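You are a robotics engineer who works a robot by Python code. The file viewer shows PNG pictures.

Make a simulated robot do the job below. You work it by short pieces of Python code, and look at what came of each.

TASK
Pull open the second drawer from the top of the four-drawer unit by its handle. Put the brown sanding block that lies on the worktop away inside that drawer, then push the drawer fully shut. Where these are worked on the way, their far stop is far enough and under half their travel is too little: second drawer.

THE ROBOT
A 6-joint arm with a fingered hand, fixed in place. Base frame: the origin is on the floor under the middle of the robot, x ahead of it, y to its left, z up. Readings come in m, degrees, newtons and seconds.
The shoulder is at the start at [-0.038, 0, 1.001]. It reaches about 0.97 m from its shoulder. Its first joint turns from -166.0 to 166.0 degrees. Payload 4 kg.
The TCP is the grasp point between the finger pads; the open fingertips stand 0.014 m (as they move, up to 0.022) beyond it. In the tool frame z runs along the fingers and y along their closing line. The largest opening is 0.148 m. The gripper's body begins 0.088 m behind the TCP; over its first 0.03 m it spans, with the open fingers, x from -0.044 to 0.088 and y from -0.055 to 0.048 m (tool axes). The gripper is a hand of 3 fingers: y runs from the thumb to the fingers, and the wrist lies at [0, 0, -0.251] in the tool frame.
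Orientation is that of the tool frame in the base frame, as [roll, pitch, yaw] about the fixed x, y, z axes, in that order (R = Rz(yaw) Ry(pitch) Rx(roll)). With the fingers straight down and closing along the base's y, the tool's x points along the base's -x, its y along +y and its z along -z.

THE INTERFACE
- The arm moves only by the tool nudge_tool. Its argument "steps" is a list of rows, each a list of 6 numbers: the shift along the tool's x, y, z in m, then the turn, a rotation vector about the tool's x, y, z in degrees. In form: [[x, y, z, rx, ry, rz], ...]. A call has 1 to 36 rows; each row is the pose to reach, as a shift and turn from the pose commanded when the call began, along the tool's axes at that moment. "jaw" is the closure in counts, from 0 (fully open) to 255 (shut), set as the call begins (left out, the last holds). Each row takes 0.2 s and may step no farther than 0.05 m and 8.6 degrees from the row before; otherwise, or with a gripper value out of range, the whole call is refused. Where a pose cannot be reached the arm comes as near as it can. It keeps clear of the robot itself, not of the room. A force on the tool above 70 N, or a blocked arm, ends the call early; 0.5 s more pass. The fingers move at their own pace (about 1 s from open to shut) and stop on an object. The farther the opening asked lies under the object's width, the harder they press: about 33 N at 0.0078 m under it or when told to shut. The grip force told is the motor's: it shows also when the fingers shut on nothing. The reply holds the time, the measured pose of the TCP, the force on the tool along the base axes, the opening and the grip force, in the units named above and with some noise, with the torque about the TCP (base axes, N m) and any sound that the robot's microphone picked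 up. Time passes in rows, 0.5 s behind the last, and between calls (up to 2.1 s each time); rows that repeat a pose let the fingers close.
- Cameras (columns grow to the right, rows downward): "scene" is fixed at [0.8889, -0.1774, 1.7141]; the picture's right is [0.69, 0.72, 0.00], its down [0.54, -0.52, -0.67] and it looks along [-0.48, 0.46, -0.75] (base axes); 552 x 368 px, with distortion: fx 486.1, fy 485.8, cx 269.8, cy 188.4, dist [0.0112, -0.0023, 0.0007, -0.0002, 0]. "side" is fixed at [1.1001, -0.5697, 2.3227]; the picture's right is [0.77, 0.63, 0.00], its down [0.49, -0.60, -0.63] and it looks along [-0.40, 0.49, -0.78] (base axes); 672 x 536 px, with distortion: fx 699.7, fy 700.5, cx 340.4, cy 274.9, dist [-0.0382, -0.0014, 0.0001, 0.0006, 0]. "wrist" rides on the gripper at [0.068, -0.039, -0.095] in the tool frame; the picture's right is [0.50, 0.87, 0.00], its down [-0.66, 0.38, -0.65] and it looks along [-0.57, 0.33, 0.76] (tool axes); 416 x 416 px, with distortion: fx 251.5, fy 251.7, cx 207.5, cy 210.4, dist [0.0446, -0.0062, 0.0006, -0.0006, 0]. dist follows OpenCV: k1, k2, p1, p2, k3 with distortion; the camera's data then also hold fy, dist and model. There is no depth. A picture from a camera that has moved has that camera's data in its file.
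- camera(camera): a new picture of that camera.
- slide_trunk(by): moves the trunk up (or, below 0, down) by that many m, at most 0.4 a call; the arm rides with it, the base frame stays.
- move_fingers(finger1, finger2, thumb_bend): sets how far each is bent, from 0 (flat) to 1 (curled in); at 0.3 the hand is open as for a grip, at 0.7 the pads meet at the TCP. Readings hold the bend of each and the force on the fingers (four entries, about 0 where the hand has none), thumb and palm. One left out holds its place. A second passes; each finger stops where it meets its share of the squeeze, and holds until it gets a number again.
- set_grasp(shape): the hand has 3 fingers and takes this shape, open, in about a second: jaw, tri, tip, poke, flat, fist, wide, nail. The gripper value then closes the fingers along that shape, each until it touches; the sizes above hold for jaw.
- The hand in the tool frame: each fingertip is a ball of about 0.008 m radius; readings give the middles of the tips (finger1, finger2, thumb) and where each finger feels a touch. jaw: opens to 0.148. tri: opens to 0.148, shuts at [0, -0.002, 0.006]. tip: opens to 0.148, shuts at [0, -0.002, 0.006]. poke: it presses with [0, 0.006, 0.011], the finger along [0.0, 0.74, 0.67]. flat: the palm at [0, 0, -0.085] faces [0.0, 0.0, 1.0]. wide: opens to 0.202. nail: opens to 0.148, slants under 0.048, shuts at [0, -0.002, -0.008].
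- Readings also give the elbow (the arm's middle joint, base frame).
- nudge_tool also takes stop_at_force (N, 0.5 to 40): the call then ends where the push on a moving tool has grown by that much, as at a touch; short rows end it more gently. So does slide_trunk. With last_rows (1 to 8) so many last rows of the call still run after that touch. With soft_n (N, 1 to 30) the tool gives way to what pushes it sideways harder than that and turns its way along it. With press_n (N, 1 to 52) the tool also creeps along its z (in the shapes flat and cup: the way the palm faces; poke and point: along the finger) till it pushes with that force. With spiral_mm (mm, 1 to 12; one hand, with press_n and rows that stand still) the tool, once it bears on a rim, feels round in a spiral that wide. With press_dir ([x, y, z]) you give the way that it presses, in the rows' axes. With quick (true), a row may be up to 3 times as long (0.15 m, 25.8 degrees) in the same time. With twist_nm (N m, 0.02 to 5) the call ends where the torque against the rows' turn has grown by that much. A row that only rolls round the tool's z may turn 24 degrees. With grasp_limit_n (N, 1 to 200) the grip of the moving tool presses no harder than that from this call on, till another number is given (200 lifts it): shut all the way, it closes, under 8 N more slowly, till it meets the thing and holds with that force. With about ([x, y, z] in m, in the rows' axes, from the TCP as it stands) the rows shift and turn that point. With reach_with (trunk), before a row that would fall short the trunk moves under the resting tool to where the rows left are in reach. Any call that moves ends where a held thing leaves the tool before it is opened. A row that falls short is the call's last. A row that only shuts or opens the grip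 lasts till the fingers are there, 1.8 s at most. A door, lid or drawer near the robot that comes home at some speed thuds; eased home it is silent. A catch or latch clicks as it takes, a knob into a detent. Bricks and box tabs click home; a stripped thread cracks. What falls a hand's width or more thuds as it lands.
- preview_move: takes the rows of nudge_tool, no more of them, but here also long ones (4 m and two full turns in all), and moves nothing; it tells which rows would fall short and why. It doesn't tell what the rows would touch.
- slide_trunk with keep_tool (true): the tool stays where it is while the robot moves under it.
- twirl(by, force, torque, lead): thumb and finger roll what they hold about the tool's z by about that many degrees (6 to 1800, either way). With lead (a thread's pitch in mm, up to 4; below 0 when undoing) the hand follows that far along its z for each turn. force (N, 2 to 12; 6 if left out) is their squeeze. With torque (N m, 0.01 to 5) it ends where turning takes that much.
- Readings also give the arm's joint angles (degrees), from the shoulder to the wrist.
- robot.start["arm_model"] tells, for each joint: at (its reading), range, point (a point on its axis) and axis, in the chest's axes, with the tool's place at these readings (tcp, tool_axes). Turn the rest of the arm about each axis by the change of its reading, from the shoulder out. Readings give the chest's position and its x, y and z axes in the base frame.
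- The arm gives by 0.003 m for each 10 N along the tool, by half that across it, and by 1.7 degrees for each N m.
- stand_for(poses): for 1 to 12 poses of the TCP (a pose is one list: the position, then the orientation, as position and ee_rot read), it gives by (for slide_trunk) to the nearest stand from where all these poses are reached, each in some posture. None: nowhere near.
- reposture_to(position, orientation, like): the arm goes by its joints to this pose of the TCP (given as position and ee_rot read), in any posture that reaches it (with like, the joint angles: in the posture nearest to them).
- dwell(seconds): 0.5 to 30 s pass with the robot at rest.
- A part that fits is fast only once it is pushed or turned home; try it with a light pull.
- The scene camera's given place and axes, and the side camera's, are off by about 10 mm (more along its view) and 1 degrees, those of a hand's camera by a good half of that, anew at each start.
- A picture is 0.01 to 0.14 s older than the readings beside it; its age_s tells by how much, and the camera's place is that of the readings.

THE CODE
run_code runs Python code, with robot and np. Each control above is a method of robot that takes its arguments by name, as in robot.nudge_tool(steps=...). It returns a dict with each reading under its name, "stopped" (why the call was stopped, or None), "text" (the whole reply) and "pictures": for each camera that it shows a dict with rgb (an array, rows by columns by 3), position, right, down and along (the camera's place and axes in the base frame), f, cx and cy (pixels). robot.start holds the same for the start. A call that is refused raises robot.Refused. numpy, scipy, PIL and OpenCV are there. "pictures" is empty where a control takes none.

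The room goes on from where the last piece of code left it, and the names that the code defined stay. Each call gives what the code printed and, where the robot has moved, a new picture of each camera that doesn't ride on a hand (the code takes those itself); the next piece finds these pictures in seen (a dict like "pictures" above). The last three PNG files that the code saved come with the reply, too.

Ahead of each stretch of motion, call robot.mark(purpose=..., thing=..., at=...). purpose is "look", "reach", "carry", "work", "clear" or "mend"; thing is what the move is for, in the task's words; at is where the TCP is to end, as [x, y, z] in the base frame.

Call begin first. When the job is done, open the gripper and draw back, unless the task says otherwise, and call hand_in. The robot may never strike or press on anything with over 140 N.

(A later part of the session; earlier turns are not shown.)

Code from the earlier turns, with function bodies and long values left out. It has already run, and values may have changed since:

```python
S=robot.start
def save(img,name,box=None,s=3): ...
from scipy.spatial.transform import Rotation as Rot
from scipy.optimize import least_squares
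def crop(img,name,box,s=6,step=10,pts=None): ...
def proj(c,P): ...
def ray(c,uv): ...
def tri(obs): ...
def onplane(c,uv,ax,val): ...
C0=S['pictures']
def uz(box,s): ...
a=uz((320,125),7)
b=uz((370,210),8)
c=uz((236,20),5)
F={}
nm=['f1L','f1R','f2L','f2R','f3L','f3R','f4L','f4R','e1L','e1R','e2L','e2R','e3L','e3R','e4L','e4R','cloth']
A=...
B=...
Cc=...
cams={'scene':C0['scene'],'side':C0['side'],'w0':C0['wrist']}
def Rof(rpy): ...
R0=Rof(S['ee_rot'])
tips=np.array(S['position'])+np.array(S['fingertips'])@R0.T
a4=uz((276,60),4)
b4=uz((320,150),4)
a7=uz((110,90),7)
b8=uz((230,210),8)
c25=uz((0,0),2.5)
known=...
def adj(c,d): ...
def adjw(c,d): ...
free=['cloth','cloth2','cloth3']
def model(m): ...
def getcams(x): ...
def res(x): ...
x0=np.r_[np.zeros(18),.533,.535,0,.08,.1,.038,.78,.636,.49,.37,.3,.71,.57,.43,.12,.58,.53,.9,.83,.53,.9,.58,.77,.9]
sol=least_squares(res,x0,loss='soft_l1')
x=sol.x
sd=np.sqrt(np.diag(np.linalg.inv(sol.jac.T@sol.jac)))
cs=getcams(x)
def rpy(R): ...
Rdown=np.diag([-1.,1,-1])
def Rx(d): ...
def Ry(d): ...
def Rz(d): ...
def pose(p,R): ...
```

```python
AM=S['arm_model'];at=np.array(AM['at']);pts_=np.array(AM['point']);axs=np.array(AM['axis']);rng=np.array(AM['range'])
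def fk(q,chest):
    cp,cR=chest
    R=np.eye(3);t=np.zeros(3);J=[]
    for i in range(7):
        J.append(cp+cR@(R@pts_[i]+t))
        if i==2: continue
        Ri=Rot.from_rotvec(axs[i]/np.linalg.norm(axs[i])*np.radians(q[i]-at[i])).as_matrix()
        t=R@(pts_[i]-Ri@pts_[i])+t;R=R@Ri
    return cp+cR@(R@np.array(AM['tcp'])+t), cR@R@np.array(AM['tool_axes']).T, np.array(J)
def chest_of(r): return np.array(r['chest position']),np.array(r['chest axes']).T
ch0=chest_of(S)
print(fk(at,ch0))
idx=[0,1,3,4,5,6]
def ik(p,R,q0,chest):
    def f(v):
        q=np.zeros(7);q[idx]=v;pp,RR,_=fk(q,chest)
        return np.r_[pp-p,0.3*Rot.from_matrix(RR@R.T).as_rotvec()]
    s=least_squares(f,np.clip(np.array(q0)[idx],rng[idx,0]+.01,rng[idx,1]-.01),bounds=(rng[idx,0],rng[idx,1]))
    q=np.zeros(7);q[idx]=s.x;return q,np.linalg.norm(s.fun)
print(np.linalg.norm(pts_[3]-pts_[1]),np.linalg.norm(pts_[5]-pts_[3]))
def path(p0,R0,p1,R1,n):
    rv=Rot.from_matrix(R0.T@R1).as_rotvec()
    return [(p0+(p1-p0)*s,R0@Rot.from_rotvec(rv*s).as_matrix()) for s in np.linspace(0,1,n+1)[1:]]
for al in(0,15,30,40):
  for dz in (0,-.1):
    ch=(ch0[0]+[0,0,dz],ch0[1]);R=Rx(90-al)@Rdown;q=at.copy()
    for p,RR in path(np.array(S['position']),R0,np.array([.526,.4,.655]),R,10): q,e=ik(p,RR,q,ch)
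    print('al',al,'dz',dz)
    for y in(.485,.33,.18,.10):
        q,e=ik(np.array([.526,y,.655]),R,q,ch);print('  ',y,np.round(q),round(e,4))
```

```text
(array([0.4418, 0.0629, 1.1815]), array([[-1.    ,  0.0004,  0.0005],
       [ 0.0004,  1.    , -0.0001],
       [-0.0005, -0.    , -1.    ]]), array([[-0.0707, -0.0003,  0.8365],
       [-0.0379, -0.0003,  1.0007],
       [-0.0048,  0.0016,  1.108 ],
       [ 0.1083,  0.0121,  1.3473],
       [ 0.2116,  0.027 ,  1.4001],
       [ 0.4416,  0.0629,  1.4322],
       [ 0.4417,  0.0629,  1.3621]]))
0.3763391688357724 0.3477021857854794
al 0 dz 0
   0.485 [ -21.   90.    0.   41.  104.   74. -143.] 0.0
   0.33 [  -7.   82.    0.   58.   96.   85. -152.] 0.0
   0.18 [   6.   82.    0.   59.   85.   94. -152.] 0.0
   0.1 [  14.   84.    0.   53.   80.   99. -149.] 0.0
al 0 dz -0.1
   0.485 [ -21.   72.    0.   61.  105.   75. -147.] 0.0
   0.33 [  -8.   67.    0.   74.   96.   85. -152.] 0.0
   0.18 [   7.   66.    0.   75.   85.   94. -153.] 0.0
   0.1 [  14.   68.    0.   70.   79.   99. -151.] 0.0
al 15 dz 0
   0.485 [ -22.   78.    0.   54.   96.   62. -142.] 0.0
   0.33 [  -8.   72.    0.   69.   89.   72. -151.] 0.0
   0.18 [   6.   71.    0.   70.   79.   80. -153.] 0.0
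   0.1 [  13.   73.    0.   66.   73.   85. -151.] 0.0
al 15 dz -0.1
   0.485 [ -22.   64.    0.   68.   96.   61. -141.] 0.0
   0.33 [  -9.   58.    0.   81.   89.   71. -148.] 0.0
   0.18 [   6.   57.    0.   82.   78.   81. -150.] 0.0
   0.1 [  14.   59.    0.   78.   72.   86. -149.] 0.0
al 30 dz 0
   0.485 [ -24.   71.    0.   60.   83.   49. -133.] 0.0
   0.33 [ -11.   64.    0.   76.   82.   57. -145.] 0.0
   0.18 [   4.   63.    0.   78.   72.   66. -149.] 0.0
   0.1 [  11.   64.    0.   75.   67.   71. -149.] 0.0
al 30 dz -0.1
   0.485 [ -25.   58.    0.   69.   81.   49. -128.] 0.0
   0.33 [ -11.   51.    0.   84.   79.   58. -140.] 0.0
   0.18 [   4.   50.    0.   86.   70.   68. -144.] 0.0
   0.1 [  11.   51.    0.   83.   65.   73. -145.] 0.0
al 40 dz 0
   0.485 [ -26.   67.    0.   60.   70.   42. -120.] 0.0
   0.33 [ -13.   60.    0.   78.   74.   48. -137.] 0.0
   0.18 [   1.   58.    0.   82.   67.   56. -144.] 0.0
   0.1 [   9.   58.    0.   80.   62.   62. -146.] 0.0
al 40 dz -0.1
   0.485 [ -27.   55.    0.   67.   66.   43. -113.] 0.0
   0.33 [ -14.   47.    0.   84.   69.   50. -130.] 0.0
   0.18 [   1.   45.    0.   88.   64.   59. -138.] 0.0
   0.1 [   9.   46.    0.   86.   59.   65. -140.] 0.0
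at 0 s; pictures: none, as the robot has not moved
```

```python
cmd_p=np.array([0.441,0.063,1.1817]);cmd_R=Rdown.copy()
def rows_for(poses,p0=None,R0_=None):
    p0=cmd_p if p0 is None else p0;R0_=cmd_R if R0_ is None else R0_
    return [[float(v) for v in np.r_[R0_.T@(p-p0),np.degrees(Rot.from_matrix(R0_.T@R).as_rotvec())]] for p,R in poses]
def lean(R,dirxy,deg):
    d=np.array([dirxy[0],dirxy[1],0.]);d/=np.linalg.norm(d)
    ax=np.cross([0,0,-1.],d)
    return Rot.from_rotvec(ax*np.radians(deg)).as_matrix()@R
Rh=Rx(75)@Rdown
P=[(np.array([.526,.40,.68]),Rh),(np.array([.526,.485,.655]),Rh),(np.array([.526,.18,.655]),Rh),(np.array([.526,.12,.67]),Rh)]
print(robot.preview_move(steps=rows_for(P))['text'])
Rb0=Rz(108.7)@Rdown
for be in (0,5,8,12):
    Rb=lean(Rb0,(.7,.7),be)
    P=[(np.array([.45,.35,1.0]),Rb),(np.array([.455,.52,.98]),Rb),(np.array([.461,.531,.933]),Rb)]
    print(be,robot.preview_move(steps=rows_for(P))['text'])
    print(robot.stand_for(poses=[pose(*P[2])])['text'], ik(*P[2],[-45,30,0,30,0,100,-150],ch0))
P=[(np.array([.48,.33,.9]),Rb0),(np.array([.48,.33,.62]),Rb0)]
print(robot.preview_move(steps=rows_for(P))['text'])
print('edge',onplane(cs['w0'],c(152,1390),2,.91),onplane(cs['w0'],c(640,1040),2,.91),onplane(cs['w0'],c(143,1335),2,.872))
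```

```text
every row is in reach
fingertips at the last pose, as now bent (base frame): [[0.456, 0.137, 0.708], [0.598, 0.137, 0.708], [0.527, 0.105, 0.589]]
0 would fall short: row 2, 3 (row 2: the arm is stretched; short by 0.044 m and 0.0 degrees; the last pose is in reach with the trunk moved by 0.15 m; with reach_with the robot looks for a place from which the rows are in reach)
fingertips at the last pose, as now bent (base frame): [[0.446, 0.451, 0.927], [0.401, 0.585, 0.927], [0.54, 0.558, 0.927]]
by: None (array([ -49.5666,   62.3677,    0.    ,   12.0761,   -8.7038,   95.5103, -150.923 ]), np.float64(0.021216112980776556))
5 would fall short: row 2, 3 (row 2: the arm is stretched; short by 0.012 m and 0.0 degrees; the last pose is in reach with the trunk moved by 0.05 m; with reach_with the robot looks for a place from which the rows are in reach)
fingertips at the last pose, as now bent (base frame): [[0.447, 0.451, 0.921], [0.401, 0.586, 0.926], [0.54, 0.558, 0.933]]
by: None (array([ -49.6544,   62.1949,    0.    ,   12.0774,   -8.9324,   92.7052, -150.8851]), np.float64(0.004599165873507106))
8 every row is in reach
fingertips at the last pose, as now bent (base frame): [[0.447, 0.452, 0.917], [0.401, 0.586, 0.926], [0.54, 0.558, 0.937]]
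by: None (array([ -49.7093,   54.4105,    0.    ,   28.0678,   -9.1707,   82.1739, -149.5334]), np.float64(9.273838547721803e-13))
12 every row is in reach
fingertips at the last pose, as now bent (base frame): [[0.448, 0.453, 0.913], [0.402, 0.586, 0.926], [0.54, 0.557, 0.942]]
by: 0.1 (array([ -49.778 ,   47.6403,    0.    ,   41.9705,   -9.8184,   71.1643, -148.1748]), np.float64(4.288105495252804e-08))
every row is in reach
fingertips at the last pose, as now bent (base frame): [[0.465, 0.25, 0.614], [0.42, 0.384, 0.614], [0.559, 0.357, 0.614]]
edge [0.8415 0.4729 0.91  ] [0.532  0.4768 0.91  ] [0.8457 0.4787 0.872 ]
at 0 s; pictures: scene, side
```

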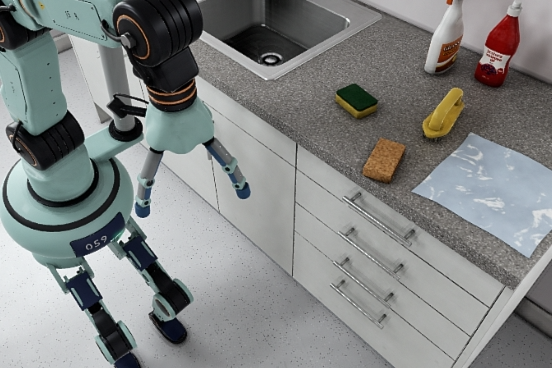

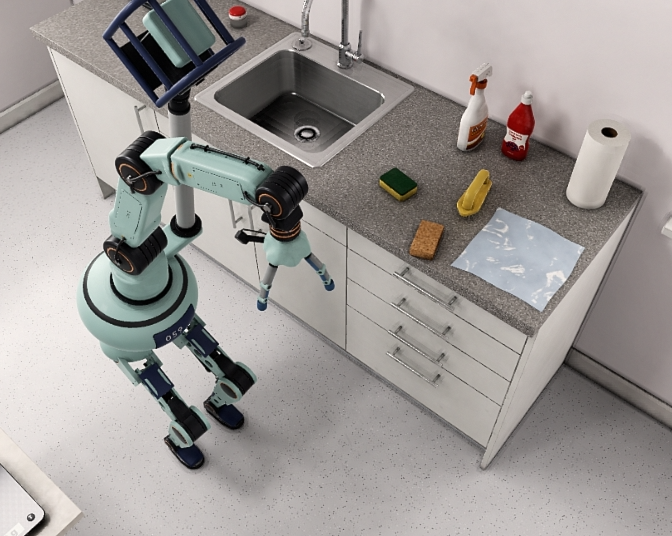

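```python
def curve(ctrl,Ra,Rb,vmax=0.045,wmax=7.5,r0=0.0,r1=1.0,nmin=2):
    ctrl=np.array(ctrl,float)
    from math import comb
    t=np.linspace(0,1,400);n=len(ctrl)-1
    Pp=sum(comb(n,i)*((1-t)**(n-i)*t**i)[:,None]*ctrl[i] for i in range(n+1))
    L=np.r_[0,np.cumsum(np.linalg.norm(np.diff(Pp,axis=0),axis=1))];s=L/max(L[-1],1e-9) if L[-1]>1e-6 else t
    rv=Rot.from_matrix(Ra.T@Rb).as_rotvec()
    for N in range(nmin,80):
        w=np.array([min(1,(i+1)/2.5,(N-i)/3.0) for i in range(N)]);u=np.cumsum(w)/w.sum()
        out=[(np.array([np.interp(x,s,Pp[:,k]) for k in range(3)]),Ra@Rot.from_rotvec(rv*np.clip((x-r0)/(r1-r0),0,1)).as_matrix()) for x in u]
        pp,RR=ctrl[0],Ra;ok=True
        for p,R in out:
            if np.linalg.norm(p-pp)>vmax or np.degrees(Rot.from_matrix(RR.T@R).magnitude())>wmax: ok=False;break
            pp,RR=p,R
        if ok: return out
last=S
def go(poses,**kw):
    global cmd_p,cmd_R,last
    r=robot.nudge_tool(steps=rows_for(poses),**kw);last=r
    if r['stopped'] is None: cmd_p,cmd_R=poses[-1][0].copy(),poses[-1][1].copy()
    else: cmd_p,cmd_R=np.array(r['position']),Rof(r['ee_rot'])
    print(r['text']);return r
Rh=Rx(78)@Rdown
bar=np.array([.526,.477,.655])
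pre=bar-0.085*Rh[:,2]+0.008*Rh[:,1]
pp=curve([cmd_p,[.51,.22,.74],pre],cmd_R,Rh,r1=.9)
print(len(pp),robot.preview_move(steps=rows_for(pp))['text'])
robot.mark(purpose='reach',thing='handle of the second drawer',at=[float(v) for v in pre])
r=go(pp,jaw=90)
w1=robot.camera(camera='wrist')['pictures']['wrist']
M=model(x[18:])
crop(w1['rgb'],'c.png',(0,0,416,416),3,step=20,pts=proj(adjw(w1,x[12:18]),np.array(list(M.values()))))
```

```text
16 every row is in reach
fingertips at the last pose, as now bent (base frame): [[0.456, 0.41, 0.719], [0.598, 0.41, 0.719], [0.527, 0.385, 0.599]]
time: 3.7
position: [0.5263, 0.3965, 0.6827]
ee_rot: [102.0, 0.2, 179.9]
ft_force: [-0.3, -0.2, -0.1]
torque: [0.01, 0.01, -0.01]
opening: 0.0965
grasp_force: 0.0
shape: jaw
bend: [0.44, 0.44, 0.44]
finger forces: [0.0, 0.1, 0.0, 0.0, 0.0, 0.0]
fingertips: [[0.0473, 0.0278, 0.0057], [-0.0476, 0.0279, 0.0064], [0.0006, -0.056, 0.0055]]
joint angles: [-14.1, 71.3, 0.0, 67.5, 94.6, 70.1, -149.6]
elbow: [0.3253, 0.0891, 1.0129]
joints allow a turn about the tool's z of: [320.0, -20.0]
trunk travel left (down, up): [-0.15, 0.167]
chest position: [-0.0673, -0.0003, 1.0067]
chest axes: [[0.9806, 0.0, -0.196], [0.0, 1.0, 0.0001], [0.196, 0.0, 0.9806]]
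at 4 s; pictures: scene, side, c.png
```

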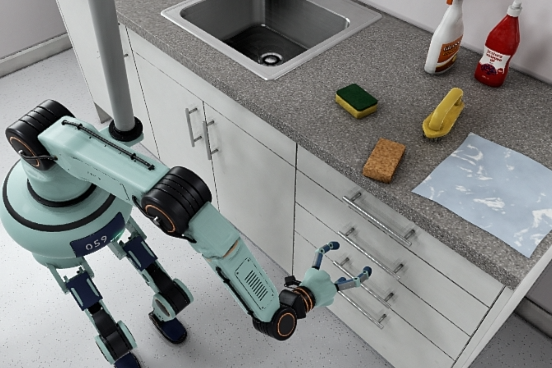

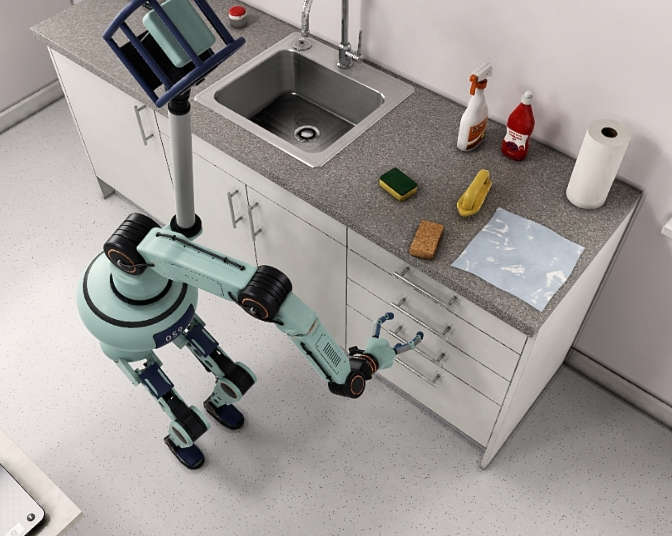

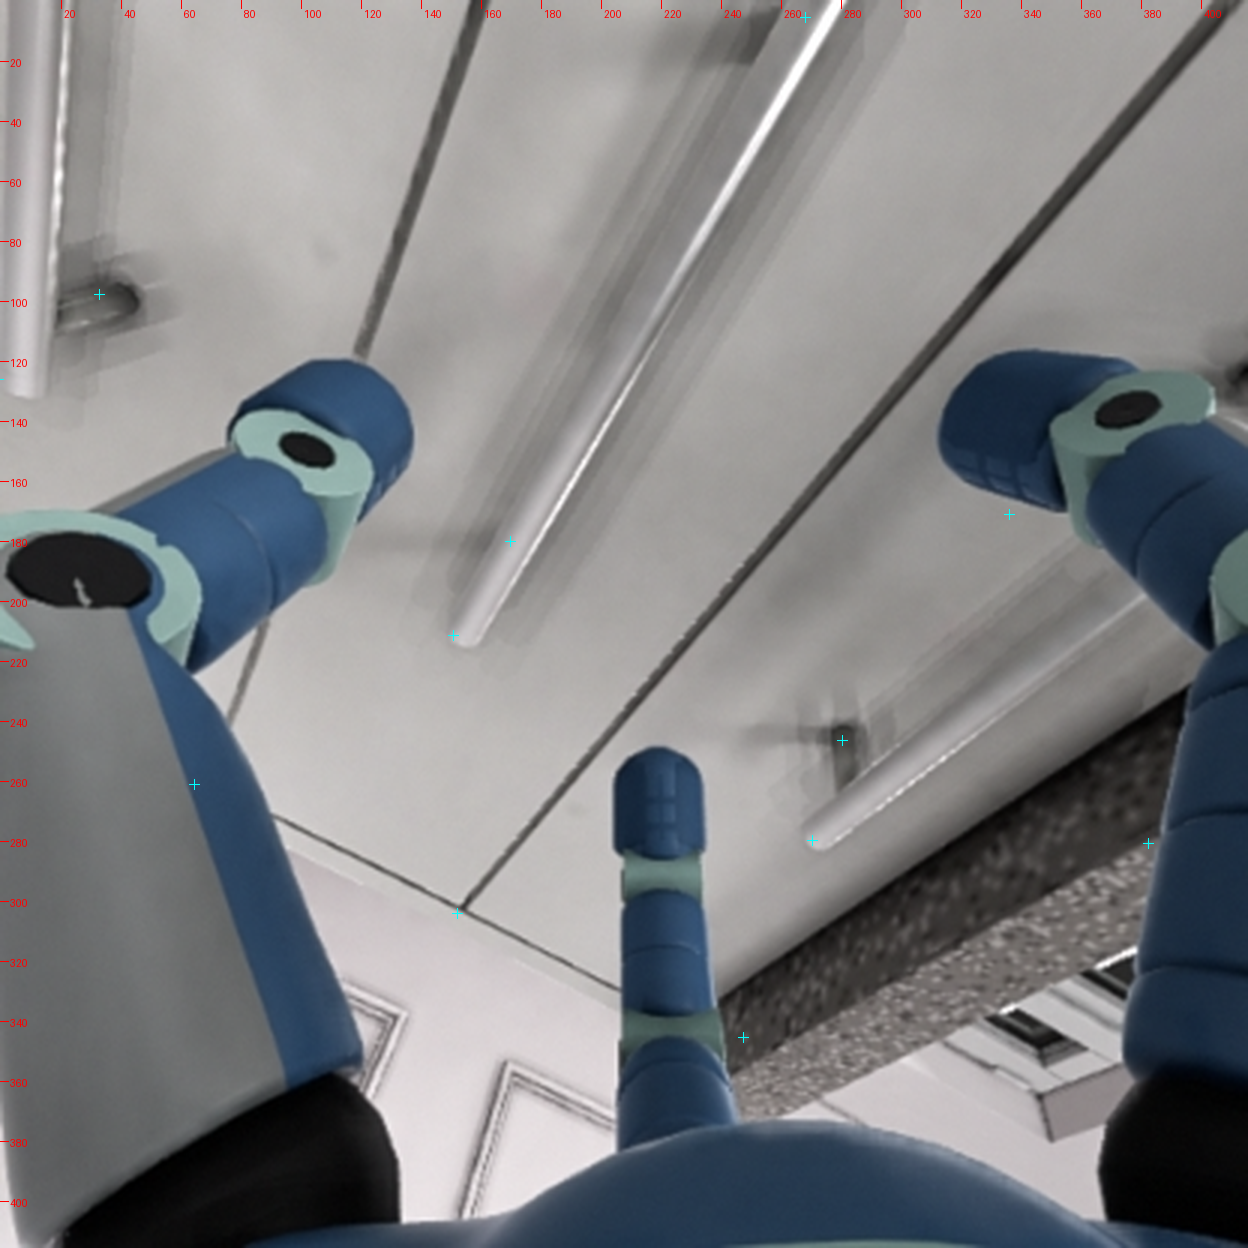

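```python
c3=uz((0,0),3)
cams['w1']=w1
for n,p in dict(e2R=(467,638),e1R=(822,838),f1R=(846,736),f3R=(117,302),e3R=(25,388),g1R=(460,909)).items(): F[n]['w1']=c3(*p)
lines=[('w1','e2L','e2R',c3(*p)) for p in[(818,10),(668,292),(556,485)]]+[('w1','g1L','g1R',c3(*p)) for p in[(1222,10),(880,410)]]+[('w1','g2L','g2R',c3(*p)) for p in[(478,5),(368,340)]]+[('w1','e3L','e3R',c3(40,10)),('w1','e1L','e1R',c3(1120,592))]
res0=res
def res(x):
    r=list(res0(x));cs=getcams(x);P=model(x[18:])
    for k,n1,n2,uv in lines:
        cc=cs[k];n=np.cross(P[n1]-cc['position'],P[n2]-cc['position']);n/=np.linalg.norm(n)
        r.append(ray(cc,uv)@n*cc['f']/1.0)
    return np.array(r)
sol=least_squares(res,x,loss='soft_l1');x=sol.x
sd=np.sqrt(np.diag(np.linalg.inv(sol.jac.T@sol.jac)))
print(sol.cost,len(sol.fun));print(x[:18].reshape(3,6));print(x[18:]);print(sd[18:]);print(sol.fun[-9:])
cs=getcams(x);M=model(x[18:]);print(M['e2L'],M['e2R'])
t1=np.array(last['position'])+np.array(last['fingertips'])@Rof(last['ee_rot']).T
crop(seen['scene']['rgb'],'a.png',(290,215,410,320),8,pts=proj(cs['scene'],np.r_[t1,list(M.values())]))
crop(seen['side']['rgb'],'b.png',(350,285,460,390),8,pts=proj(cs['side'],np.r_[t1,list(M.values())]))
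crop(w1['rgb'],'c.png',(0,0,416,416),2.5,step=20,pts=proj(cs['w1'],np.r_[t1,list(M.values())]))
```

```text
35.897967351931776 207
[[-0.0054  0.009   0.0113  0.0082 -0.0156  0.0038]
 [-0.0017  0.002   0.0252  0.0006 -0.0013 -0.0035]
 [-0.0039 -0.0001 -0.005   0.0027  0.0057  0.0089]]
[0.5253 0.5163 0.0016 0.0793 0.0983 0.0375 0.8002 0.6588 0.516  0.3943 0.2966 0.7281 0.5871 0.4467 0.1691 0.5739 0.5132 0.9143 0.8296 0.5324 0.9143 0.56
 0.7722 0.9143]
[0.0017 0.0012 0.0025 0.0004 0.0005 0.0006 0.0013 0.0015 0.0021 0.0028 0.001  0.0015 0.0019 0.0027 0.0043 0.0019 0.0022 0.002  0.0024 0.0023 0.002  0.0028
 0.0047 0.0035]
[ 1.9211 -0.4754 -0.2975 -0.6095  0.2581  0.0054 -0.4937  0.089   2.0294]
[0.427  0.4787 0.6588] [0.6237 0.479  0.6588]
at 4 s; pictures: a.png, b.png, c.png
```

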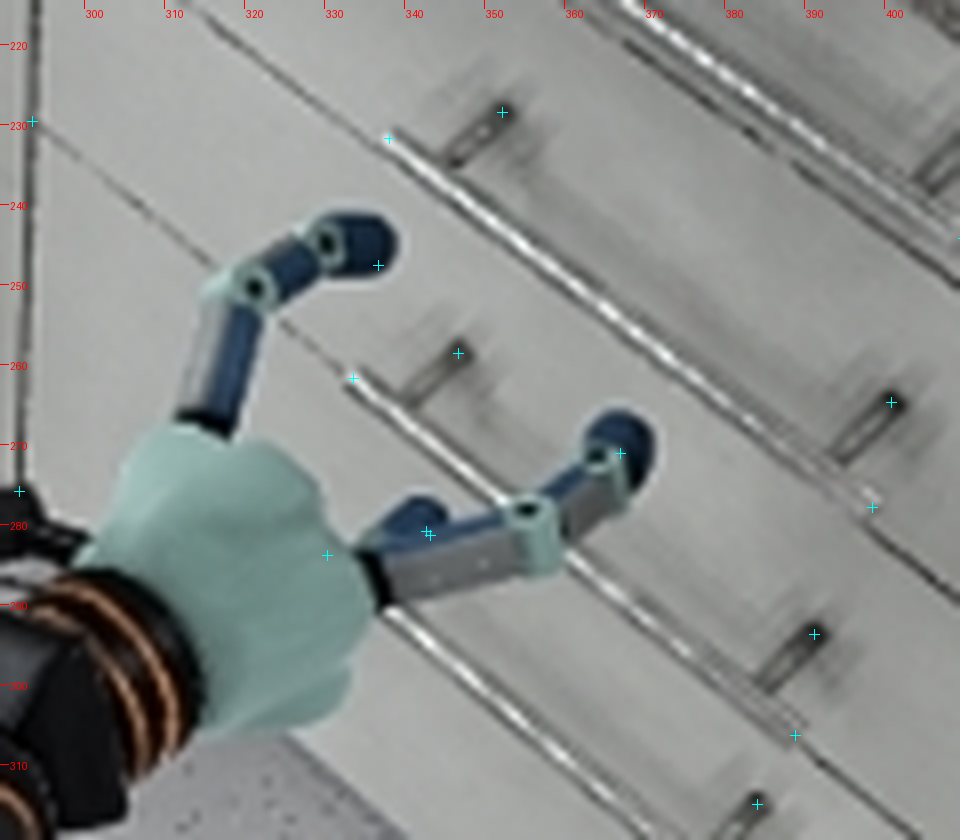

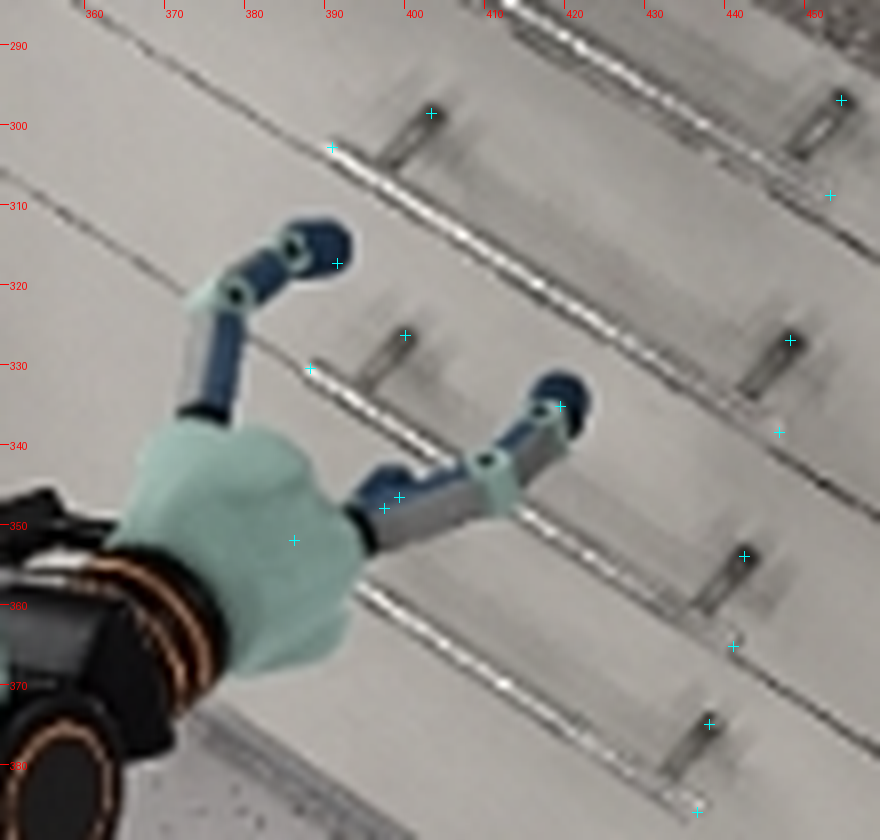

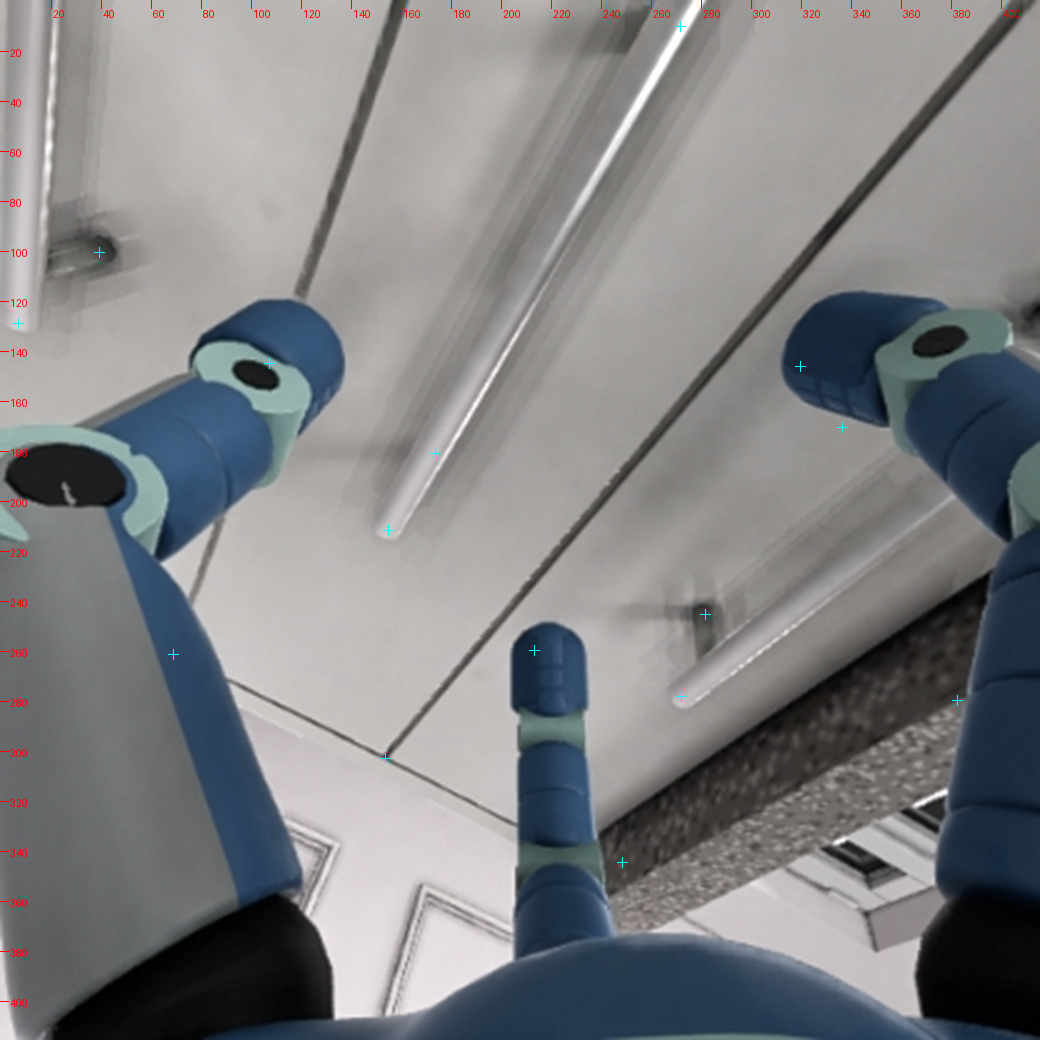

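```python
bar=np.array([.5253,.4788,.6588])
g=bar+0.004*Rh[:,1]+0.008*Rh[:,2]
robot.mark(purpose='reach',thing='handle of the second drawer',at=[float(v) for v in g])
r=go(curve([cmd_p,g],cmd_R,Rh,vmax=.03))
if r['stopped'] is None and np.linalg.norm(r['ft_force'])<4:
    r=go([(cmd_p,cmd_R)],jaw=255)
w2=robot.camera(camera='wrist')['pictures']['wrist']
save(w2['rgb'],'c.png',None,2)
```

```text
time: 5.2
position: [0.5266, 0.487, 0.6614]
ee_rot: [102.0, 0.2, 180.0]
ft_force: [-0.2, -0.4, -0.4]
torque: [0.01, 0.01, -0.01]
opening: 0.0965
grasp_force: 0.0
shape: jaw
bend: [0.44, 0.44, 0.44]
finger forces: [0.1, 0.0, 0.1, 0.1, 0.0, 0.0]
fingertips: [[0.0473, 0.0278, 0.0057], [-0.0476, 0.0279, 0.0064], [0.0006, -0.056, 0.0055]]
joint angles: [-21.7, 78.9, 0.0, 53.7, 97.7, 64.2, -143.5]
elbow: [0.3074, 0.1375, 0.9667]
joints allow a turn about the tool's z of: [310.0, -30.0]
trunk travel left (down, up): [-0.15, 0.167]
chest position: [-0.0674, -0.0003, 1.0066]
chest axes: [[0.9806, 0.0, -0.196], [0.0, 1.0, 0.0], [0.196, 0.0, 0.9806]]
time: 9.4
position: [0.5259, 0.4905, 0.6579]
ee_rot: [102.0, 0.1, 180.0]
ft_force: [1.8, 5.8, -3.3]
mean force: [0.24, 0.75, -0.64]
torque: [0.11, 0.01, 0.0]
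opening: 0.0103
grasp_force: 32.8
shape: jaw
bend: [0.73, 0.73, 0.65]
finger forces: [0.0, 0.0, 0.1, 0.0, 27.2, 0.0]
fingertips: [[0.0037, -0.0034, 0.0026], [-0.0052, -0.0027, 0.0026], [-0.0003, -0.0118, 0.0032]]
touch: [-, -, [-0.0003, -0.011, -0.0029]]
joint angles: [-21.9, 79.4, 0.0, 53.1, 97.8, 64.1, -143.4]
elbow: [0.3107, 0.1409, 0.9599]
joints allow a turn about the tool's z of: [310.0, -30.0]
trunk travel left (down, up): [-0.15, 0.167]
chest position: [-0.0668, 0.0013, 1.0067]
chest axes: [[0.9805, -0.0002, -0.1967], [0.0, 1.0, -0.0009], [0.1967, 0.0009, 0.9805]]
at 9 s; pictures: scene, side, c.png
```

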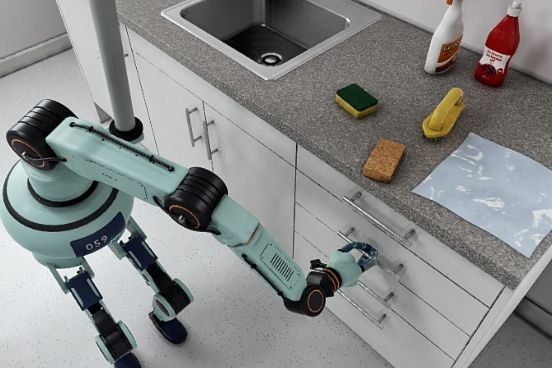

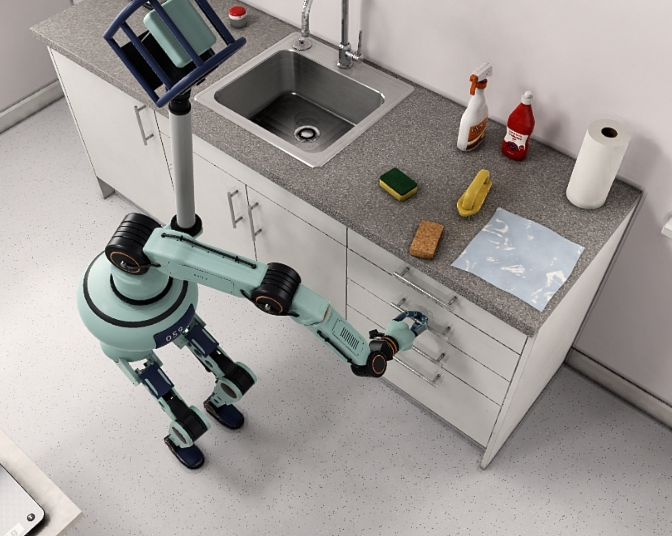

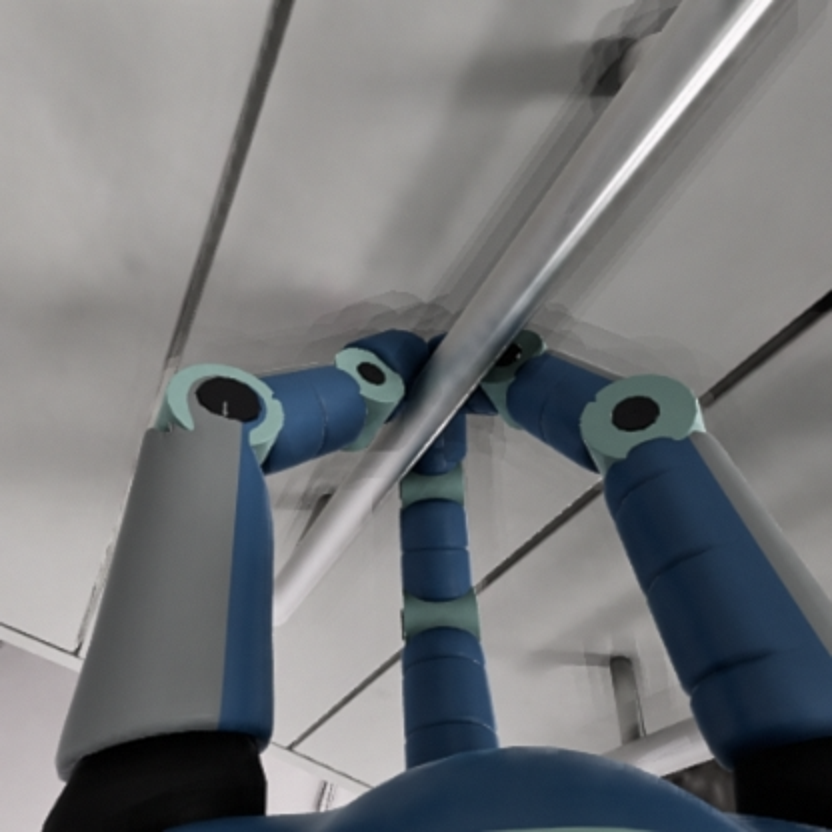

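```python
tgt=cmd_p+np.array([0,-0.19,0])
robot.mark(purpose='work',thing='second drawer',at=[float(v) for v in tgt])
r=go(curve([cmd_p,tgt],cmd_R,cmd_R,vmax=.018),soft_n=8)
w3=robot.camera(camera='wrist')['pictures']['wrist']
save(w3['rgb'],'c.png',None,2)
```

```text
time: 12.5
position: [0.526, 0.2997, 0.6576]
ee_rot: [102.1, 0.0, 179.9]
ft_force: [-1.1, 3.3, -4.5]
torque: [0.1, -0.02, 0.0]
opening: 0.0102
grasp_force: 32.9
shape: jaw
bend: [0.73, 0.73, 0.65]
finger forces: [0.0, 0.1, 0.0, 0.0, 28.7, 0.0]
fingertips: [[0.0034, -0.0046, 0.0028], [-0.0053, -0.004, 0.0028], [-0.0003, -0.0118, 0.0032]]
touch: [-, -, [-0.0006, -0.0112, -0.0023]]
joint angles: [-5.1, 72.7, 0.0, 69.3, 88.6, 76.2, -152.6]
elbow: [0.3375, 0.0339, 0.9998]
joints allow a turn about the tool's z of: [320.0, -20.0]
trunk travel left (down, up): [-0.15, 0.167]
chest position: [-0.0668, 0.001, 1.0067]
chest axes: [[0.9805, -0.0001, -0.1967], [0.0, 1.0, -0.0006], [0.1967, 0.0006, 0.9805]]
at 13 s; pictures: scene, side, c.png
```

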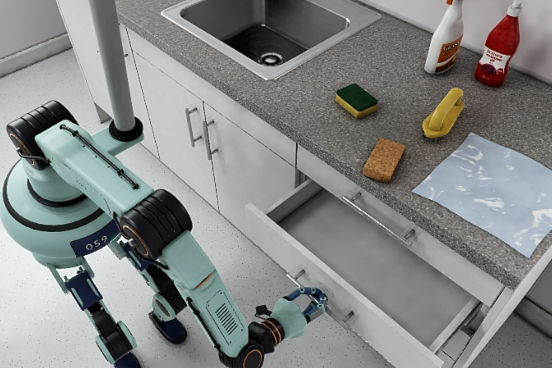

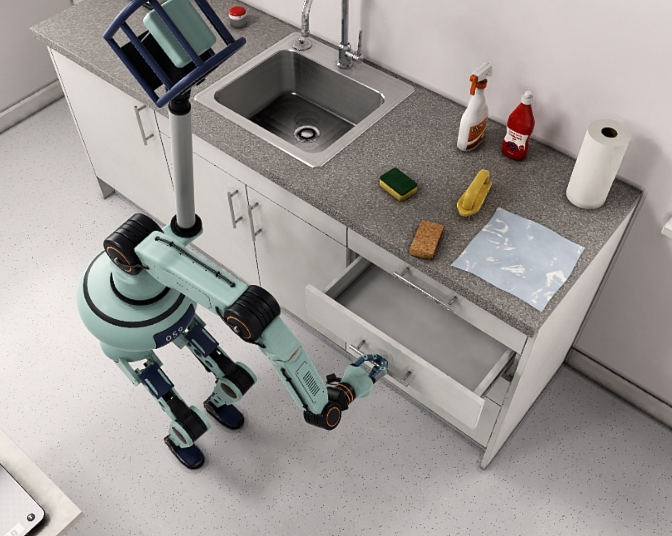

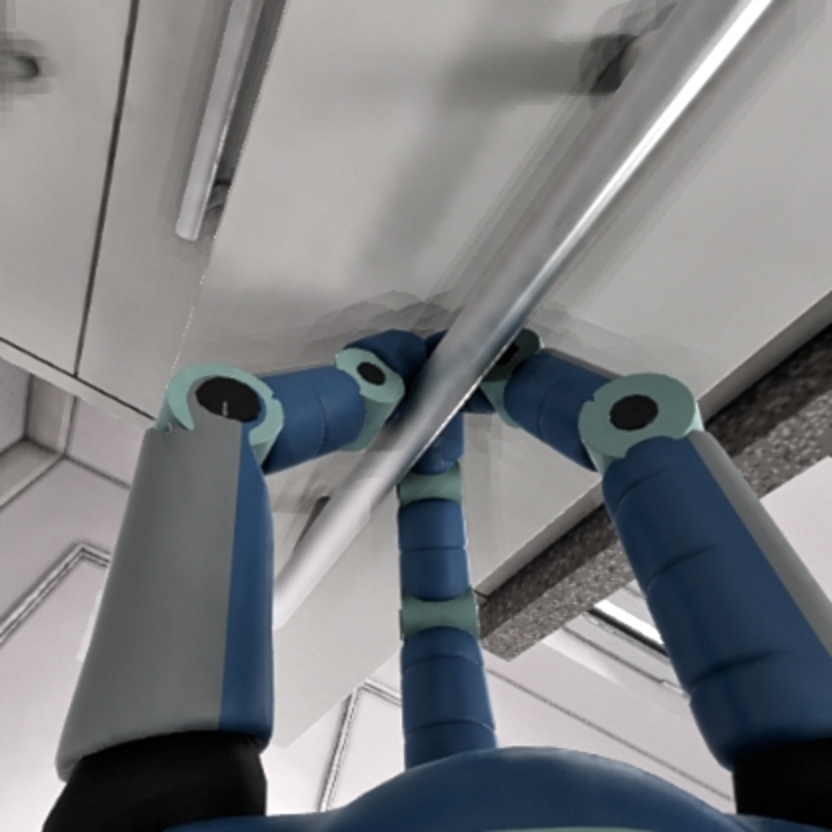

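```python
tgt=cmd_p+np.array([0,-0.14,0])
robot.mark(purpose='work',thing='second drawer',at=[float(v) for v in tgt])
r=go(curve([cmd_p,tgt],cmd_R,cmd_R,vmax=.018),soft_n=8,stop_at_force=14)
```

```text
time: 18.5
position: [0.5256, 0.1594, 0.6586]
ee_rot: [102.0, 0.0, 179.9]
ft_force: [-0.3, 4.1, -4.3]
torque: [0.12, 0.03, -0.02]
opening: 0.0102
grasp_force: 33.3
shape: jaw
bend: [0.73, 0.73, 0.65]
finger forces: [0.1, 0.0, 0.0, 0.0, 29.1, 0.0]
fingertips: [[0.0034, -0.0046, 0.0028], [-0.0053, -0.004, 0.0028], [-0.0003, -0.0118, 0.0032]]
touch: [-, -, [-0.001, -0.0107, -0.0025]]
joint angles: [8.0, 73.2, 0.0, 68.2, 78.4, 84.3, -152.9]
elbow: [0.3354, -0.0497, 0.999]
joints allow a turn about the tool's z of: [320.0, -20.0]
trunk travel left (down, up): [-0.15, 0.167]
chest position: [-0.0668, 0.0008, 1.0067]
chest axes: [[0.9805, -0.0001, -0.1967], [0.0, 1.0, -0.0004], [0.1967, 0.0004, 0.9805]]
at 18 s; pictures: scene, side
```

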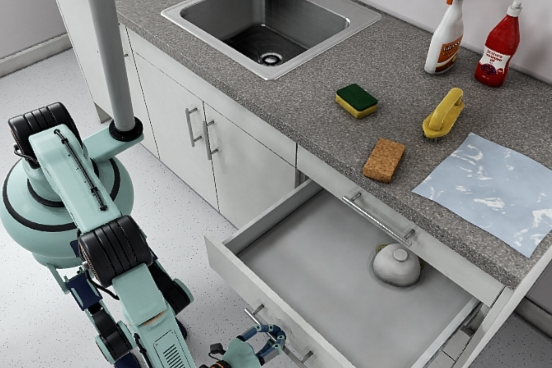

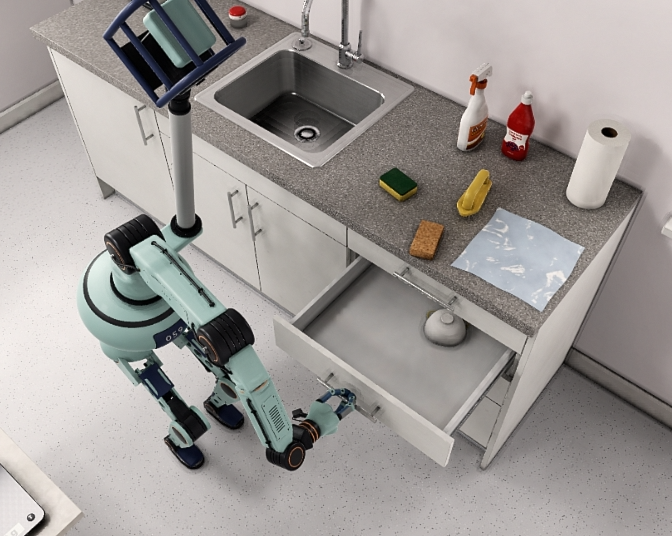

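```python
open_seen=dict(seen)
crop(seen['scene']['rgb'],'a.png',(195,130,495,368),4,step=20)
crop(seen['side']['rgb'],'b.png',(265,210,535,475),4.5,step=20)
for z in (0.942,0.938,0.934):
  print(z)
  for n,p,q in [('fl',(424,91),(417,77)),('fr',(601,147),(594,126)),('nl',(303,305),(318,310)),('nr',(490,360),(503,352))]:
    print(n,onplane(cs['scene'],a(*p),2,z),onplane(cs['side'],b(*q),2,z))
for n,p,q in [('nlb',(298,348),(316,356)),('nrb',(484,409),(498,401))]:
    print(n,onplane(cs['scene'],a(*p),2,.913),onplane(cs['side'],b(*q),2,.913))
print('edge',onplane(cs['w0'],c(152,1390),2,.913),onplane(cs['w0'],c(640,1040),2,.913),onplane(cs['w0'],c(143,1335),2,.875))
print('edge w1',onplane(cs['w1'],c3(1130,965-15),2,.913),onplane(cs['w1'],c3(800,1118),2,.913),onplane(cs['w1'],c3(1140,850),2,.875))
print('blk w0',onplane(cs['w0'],c(684,1052),2,.913),onplane(cs['w0'],c(778,942),2,.913))
```

```text
0.942
fl [0.4374 0.5741 0.942 ] [0.4366 0.5748 0.942 ]
fr [0.4941 0.5936 0.942 ] [0.4948 0.5941 0.942 ]
nl [0.4733 0.4684 0.942 ] [0.4719 0.4701 0.942 ]
nr [0.528 0.491 0.942] [0.5281 0.4934 0.942 ]
0.938
fl [0.4351 0.578  0.938 ] [0.4347 0.5782 0.938 ]
fr [0.492  0.5976 0.938 ] [0.4931 0.5975 0.938 ]
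nl [0.4712 0.4718 0.938 ] [0.4701 0.4731 0.938 ]
nr [0.5261 0.4946 0.938 ] [0.5265 0.4965 0.938 ]
0.934
fl [0.4327 0.582  0.934 ] [0.4328 0.5815 0.934 ]
fr [0.49   0.6017 0.934 ] [0.4913 0.6009 0.934 ]
nl [0.469  0.4752 0.934 ] [0.4683 0.4761 0.934 ]
nr [0.5243 0.4981 0.934 ] [0.5248 0.4996 0.934 ]
nlb [0.4688 0.4771 0.913 ] [0.47   0.4754 0.913 ]
nrb [0.5262 0.4983 0.913 ] [0.5269 0.4976 0.913 ]
edge [0.8415 0.4735 0.913 ] [0.5316 0.4775 0.913 ] [0.8457 0.4794 0.875 ]
edge w1 [0.5963 0.4779 0.913 ] [0.7808 0.4743 0.913 ] [0.56   0.4772 0.875 ]
blk w0 [0.5274 0.4987 0.913 ] [0.4715 0.4779 0.913 ]
at 18 s; pictures: a.png, b.png
```

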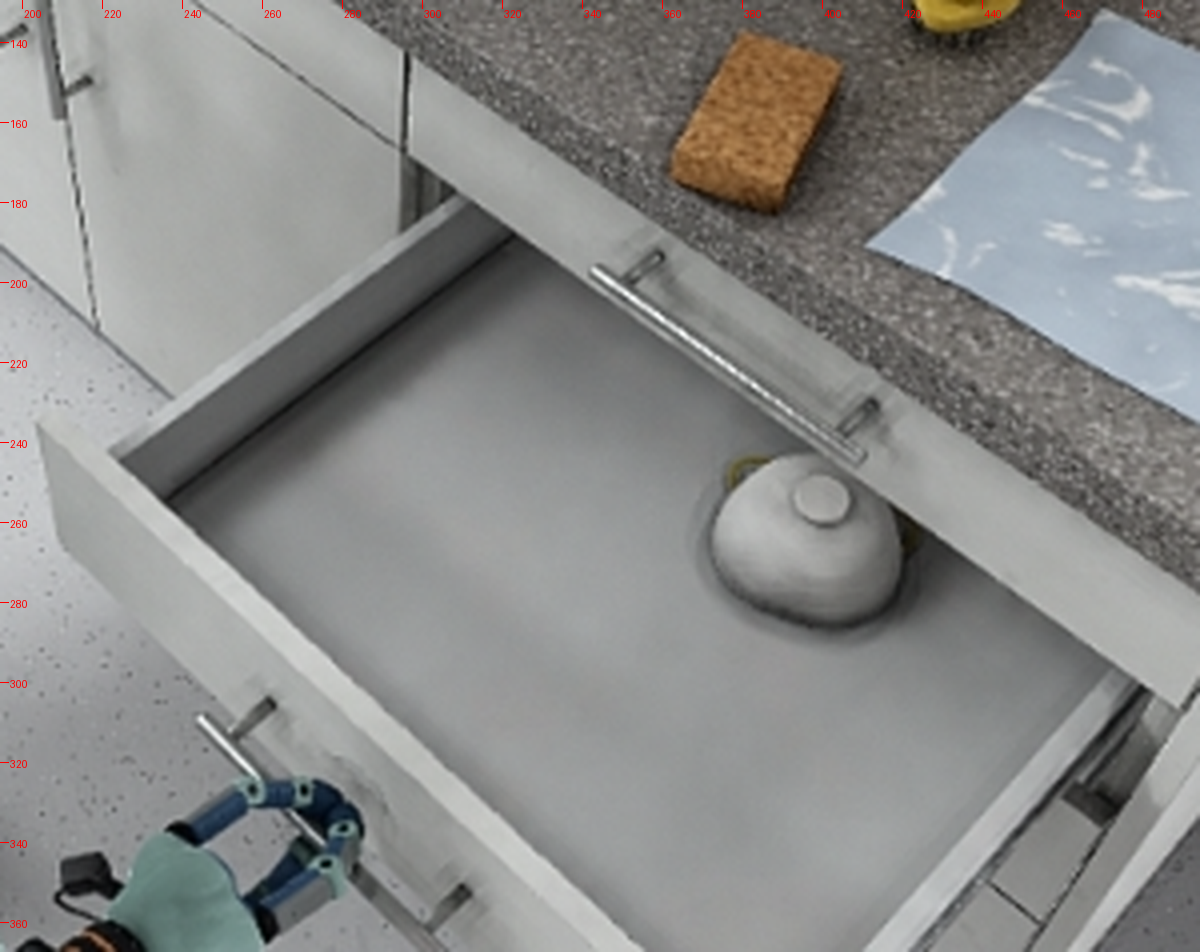

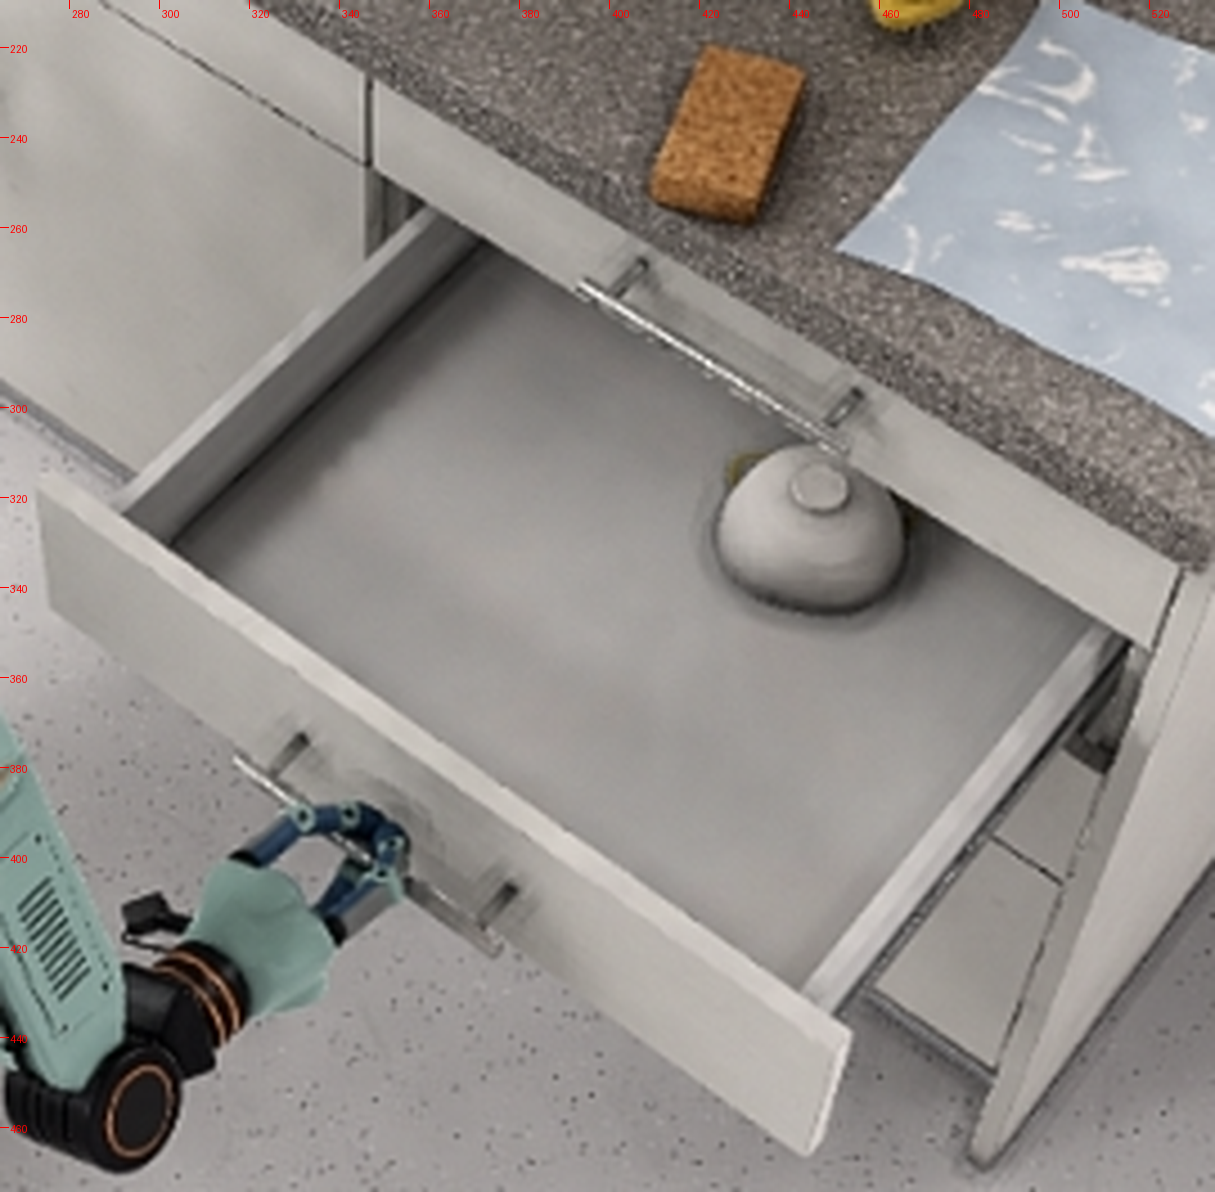

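```python
a4b=uz((195,130),4);b45=uz((265,210),4.5)
for cam,f,L,Rr,Fl in[('scene',a4b,(300,328),(990,806),(340,366)),('side',b45,(285,363),(950,805),(328,392))]:
    for z in np.arange(.64,.73,.01):
        l=onplane(cs[cam],f(*L),2,z);rr=onplane(cs[cam],f(*Rr),2,z)
        if abs((l[0]+rr[0])/2-.5253)<.004: print(cam,z,l,rr,'floor',onplane(cs[cam],f(*Fl),0,l[0]))
print('bowl',tri([(cs['scene'],np.array(a4b(822,497))),(cs['side'],np.array(b45(820,486)))]))
cmd_p=np.array([0.5255,0.158,0.6605])
back=cmd_p+np.array([0,-.045,.006])
robot.mark(purpose='clear',thing='handle of the second drawer',at=[float(v) for v in back])
r=go([(cmd_p,cmd_R)]+curve([cmd_p,back],cmd_R,cmd_R,vmax=.03),jaw=41)
if r['stopped'] is None and r['opening']>.11 and np.linalg.norm(r['ft_force'])<3:
    robot.mark(purpose='reach',thing='brown sanding block',at=[float(v) for v in back+[0,0,.15]])
    last=robot.slide_trunk(by=0.15);print(last['text'])
```

```text
scene 0.6900000000000001 [0.268  0.3773 0.69  ] [0.7787 0.4184 0.69  ] floor [0.268  0.4147 0.6162]
scene 0.7000000000000001 [0.2741 0.3718 0.7   ] [0.7797 0.4125 0.7   ] floor [0.2741 0.4088 0.6269]
side 0.6900000000000001 [0.27   0.3787 0.69  ] [0.7788 0.3772 0.69  ] floor [0.27  0.422 0.615]
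side 0.7000000000000001 [0.2751 0.3729 0.7   ] [0.7807 0.3714 0.7   ] floor [0.2751 0.4159 0.6255]
bowl (array([0.5925, 0.5168, 0.6922]), [array([-0., -0.]), array([-0., -0.])])
time: 21.4
position: [0.5264, 0.1112, 0.6658]
ee_rot: [102.2, 0.1, 179.9]
ft_force: [0.0, 0.4, -0.5]
torque: [0.0, -0.04, -0.01]
opening: 0.1225
grasp_force: 0.0
shape: jaw
bend: [0.37, 0.37, 0.37]
finger forces: [0.1, 0.0, 0.0, 0.0, 0.0, 0.1]
fingertips: [[0.0592, 0.0348, 0.006], [-0.0604, 0.035, 0.0066], [-0.0002, -0.0701, 0.0061]]
joint angles: [12.4, 73.1, 0.0, 66.5, 74.9, 87.3, -152.0]
elbow: [0.331, -0.0806, 1.0003]
joints allow a turn about the tool's z of: [320.0, -20.0]
trunk travel left (down, up): [-0.15, 0.167]
chest position: [-0.0681, 0.001, 1.0056]
chest axes: [[0.9806, 0.0, -0.196], [0.0, 1.0, 0.0001], [0.196, 0.0, 0.9806]]
time: 23.8
position: [0.5246, 0.1122, 0.8175]
ee_rot: [102.1, 0.1, 179.9]
ft_force: [0.5, -1.3, 0.7]
torque: [-0.04, -0.01, -0.01]
opening: 0.1225
grasp_force: 0.0
shape: jaw
bend: [0.37, 0.37, 0.37]
finger forces: [0.0, 0.0, 0.1, 0.0, 0.0, 0.1]
fingertips: [[0.0592, 0.0348, 0.006], [-0.0604, 0.035, 0.0066], [-0.0002, -0.0701, 0.0061]]
joint angles: [13.2, 76.4, 0.0, 73.0, 73.8, 85.6, -155.9]
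elbow: [0.3508, -0.0826, 1.1672]
trunk travel left (down, up): [-0.3, 0.017]
chest position: [-0.0472, -0.0002, 1.1531]
chest axes: [[0.9951, 0.0, -0.0991], [0.0, 1.0, 0.0], [0.0991, 0.0, 0.9951]]
at 24 s; pictures: scene, side
```

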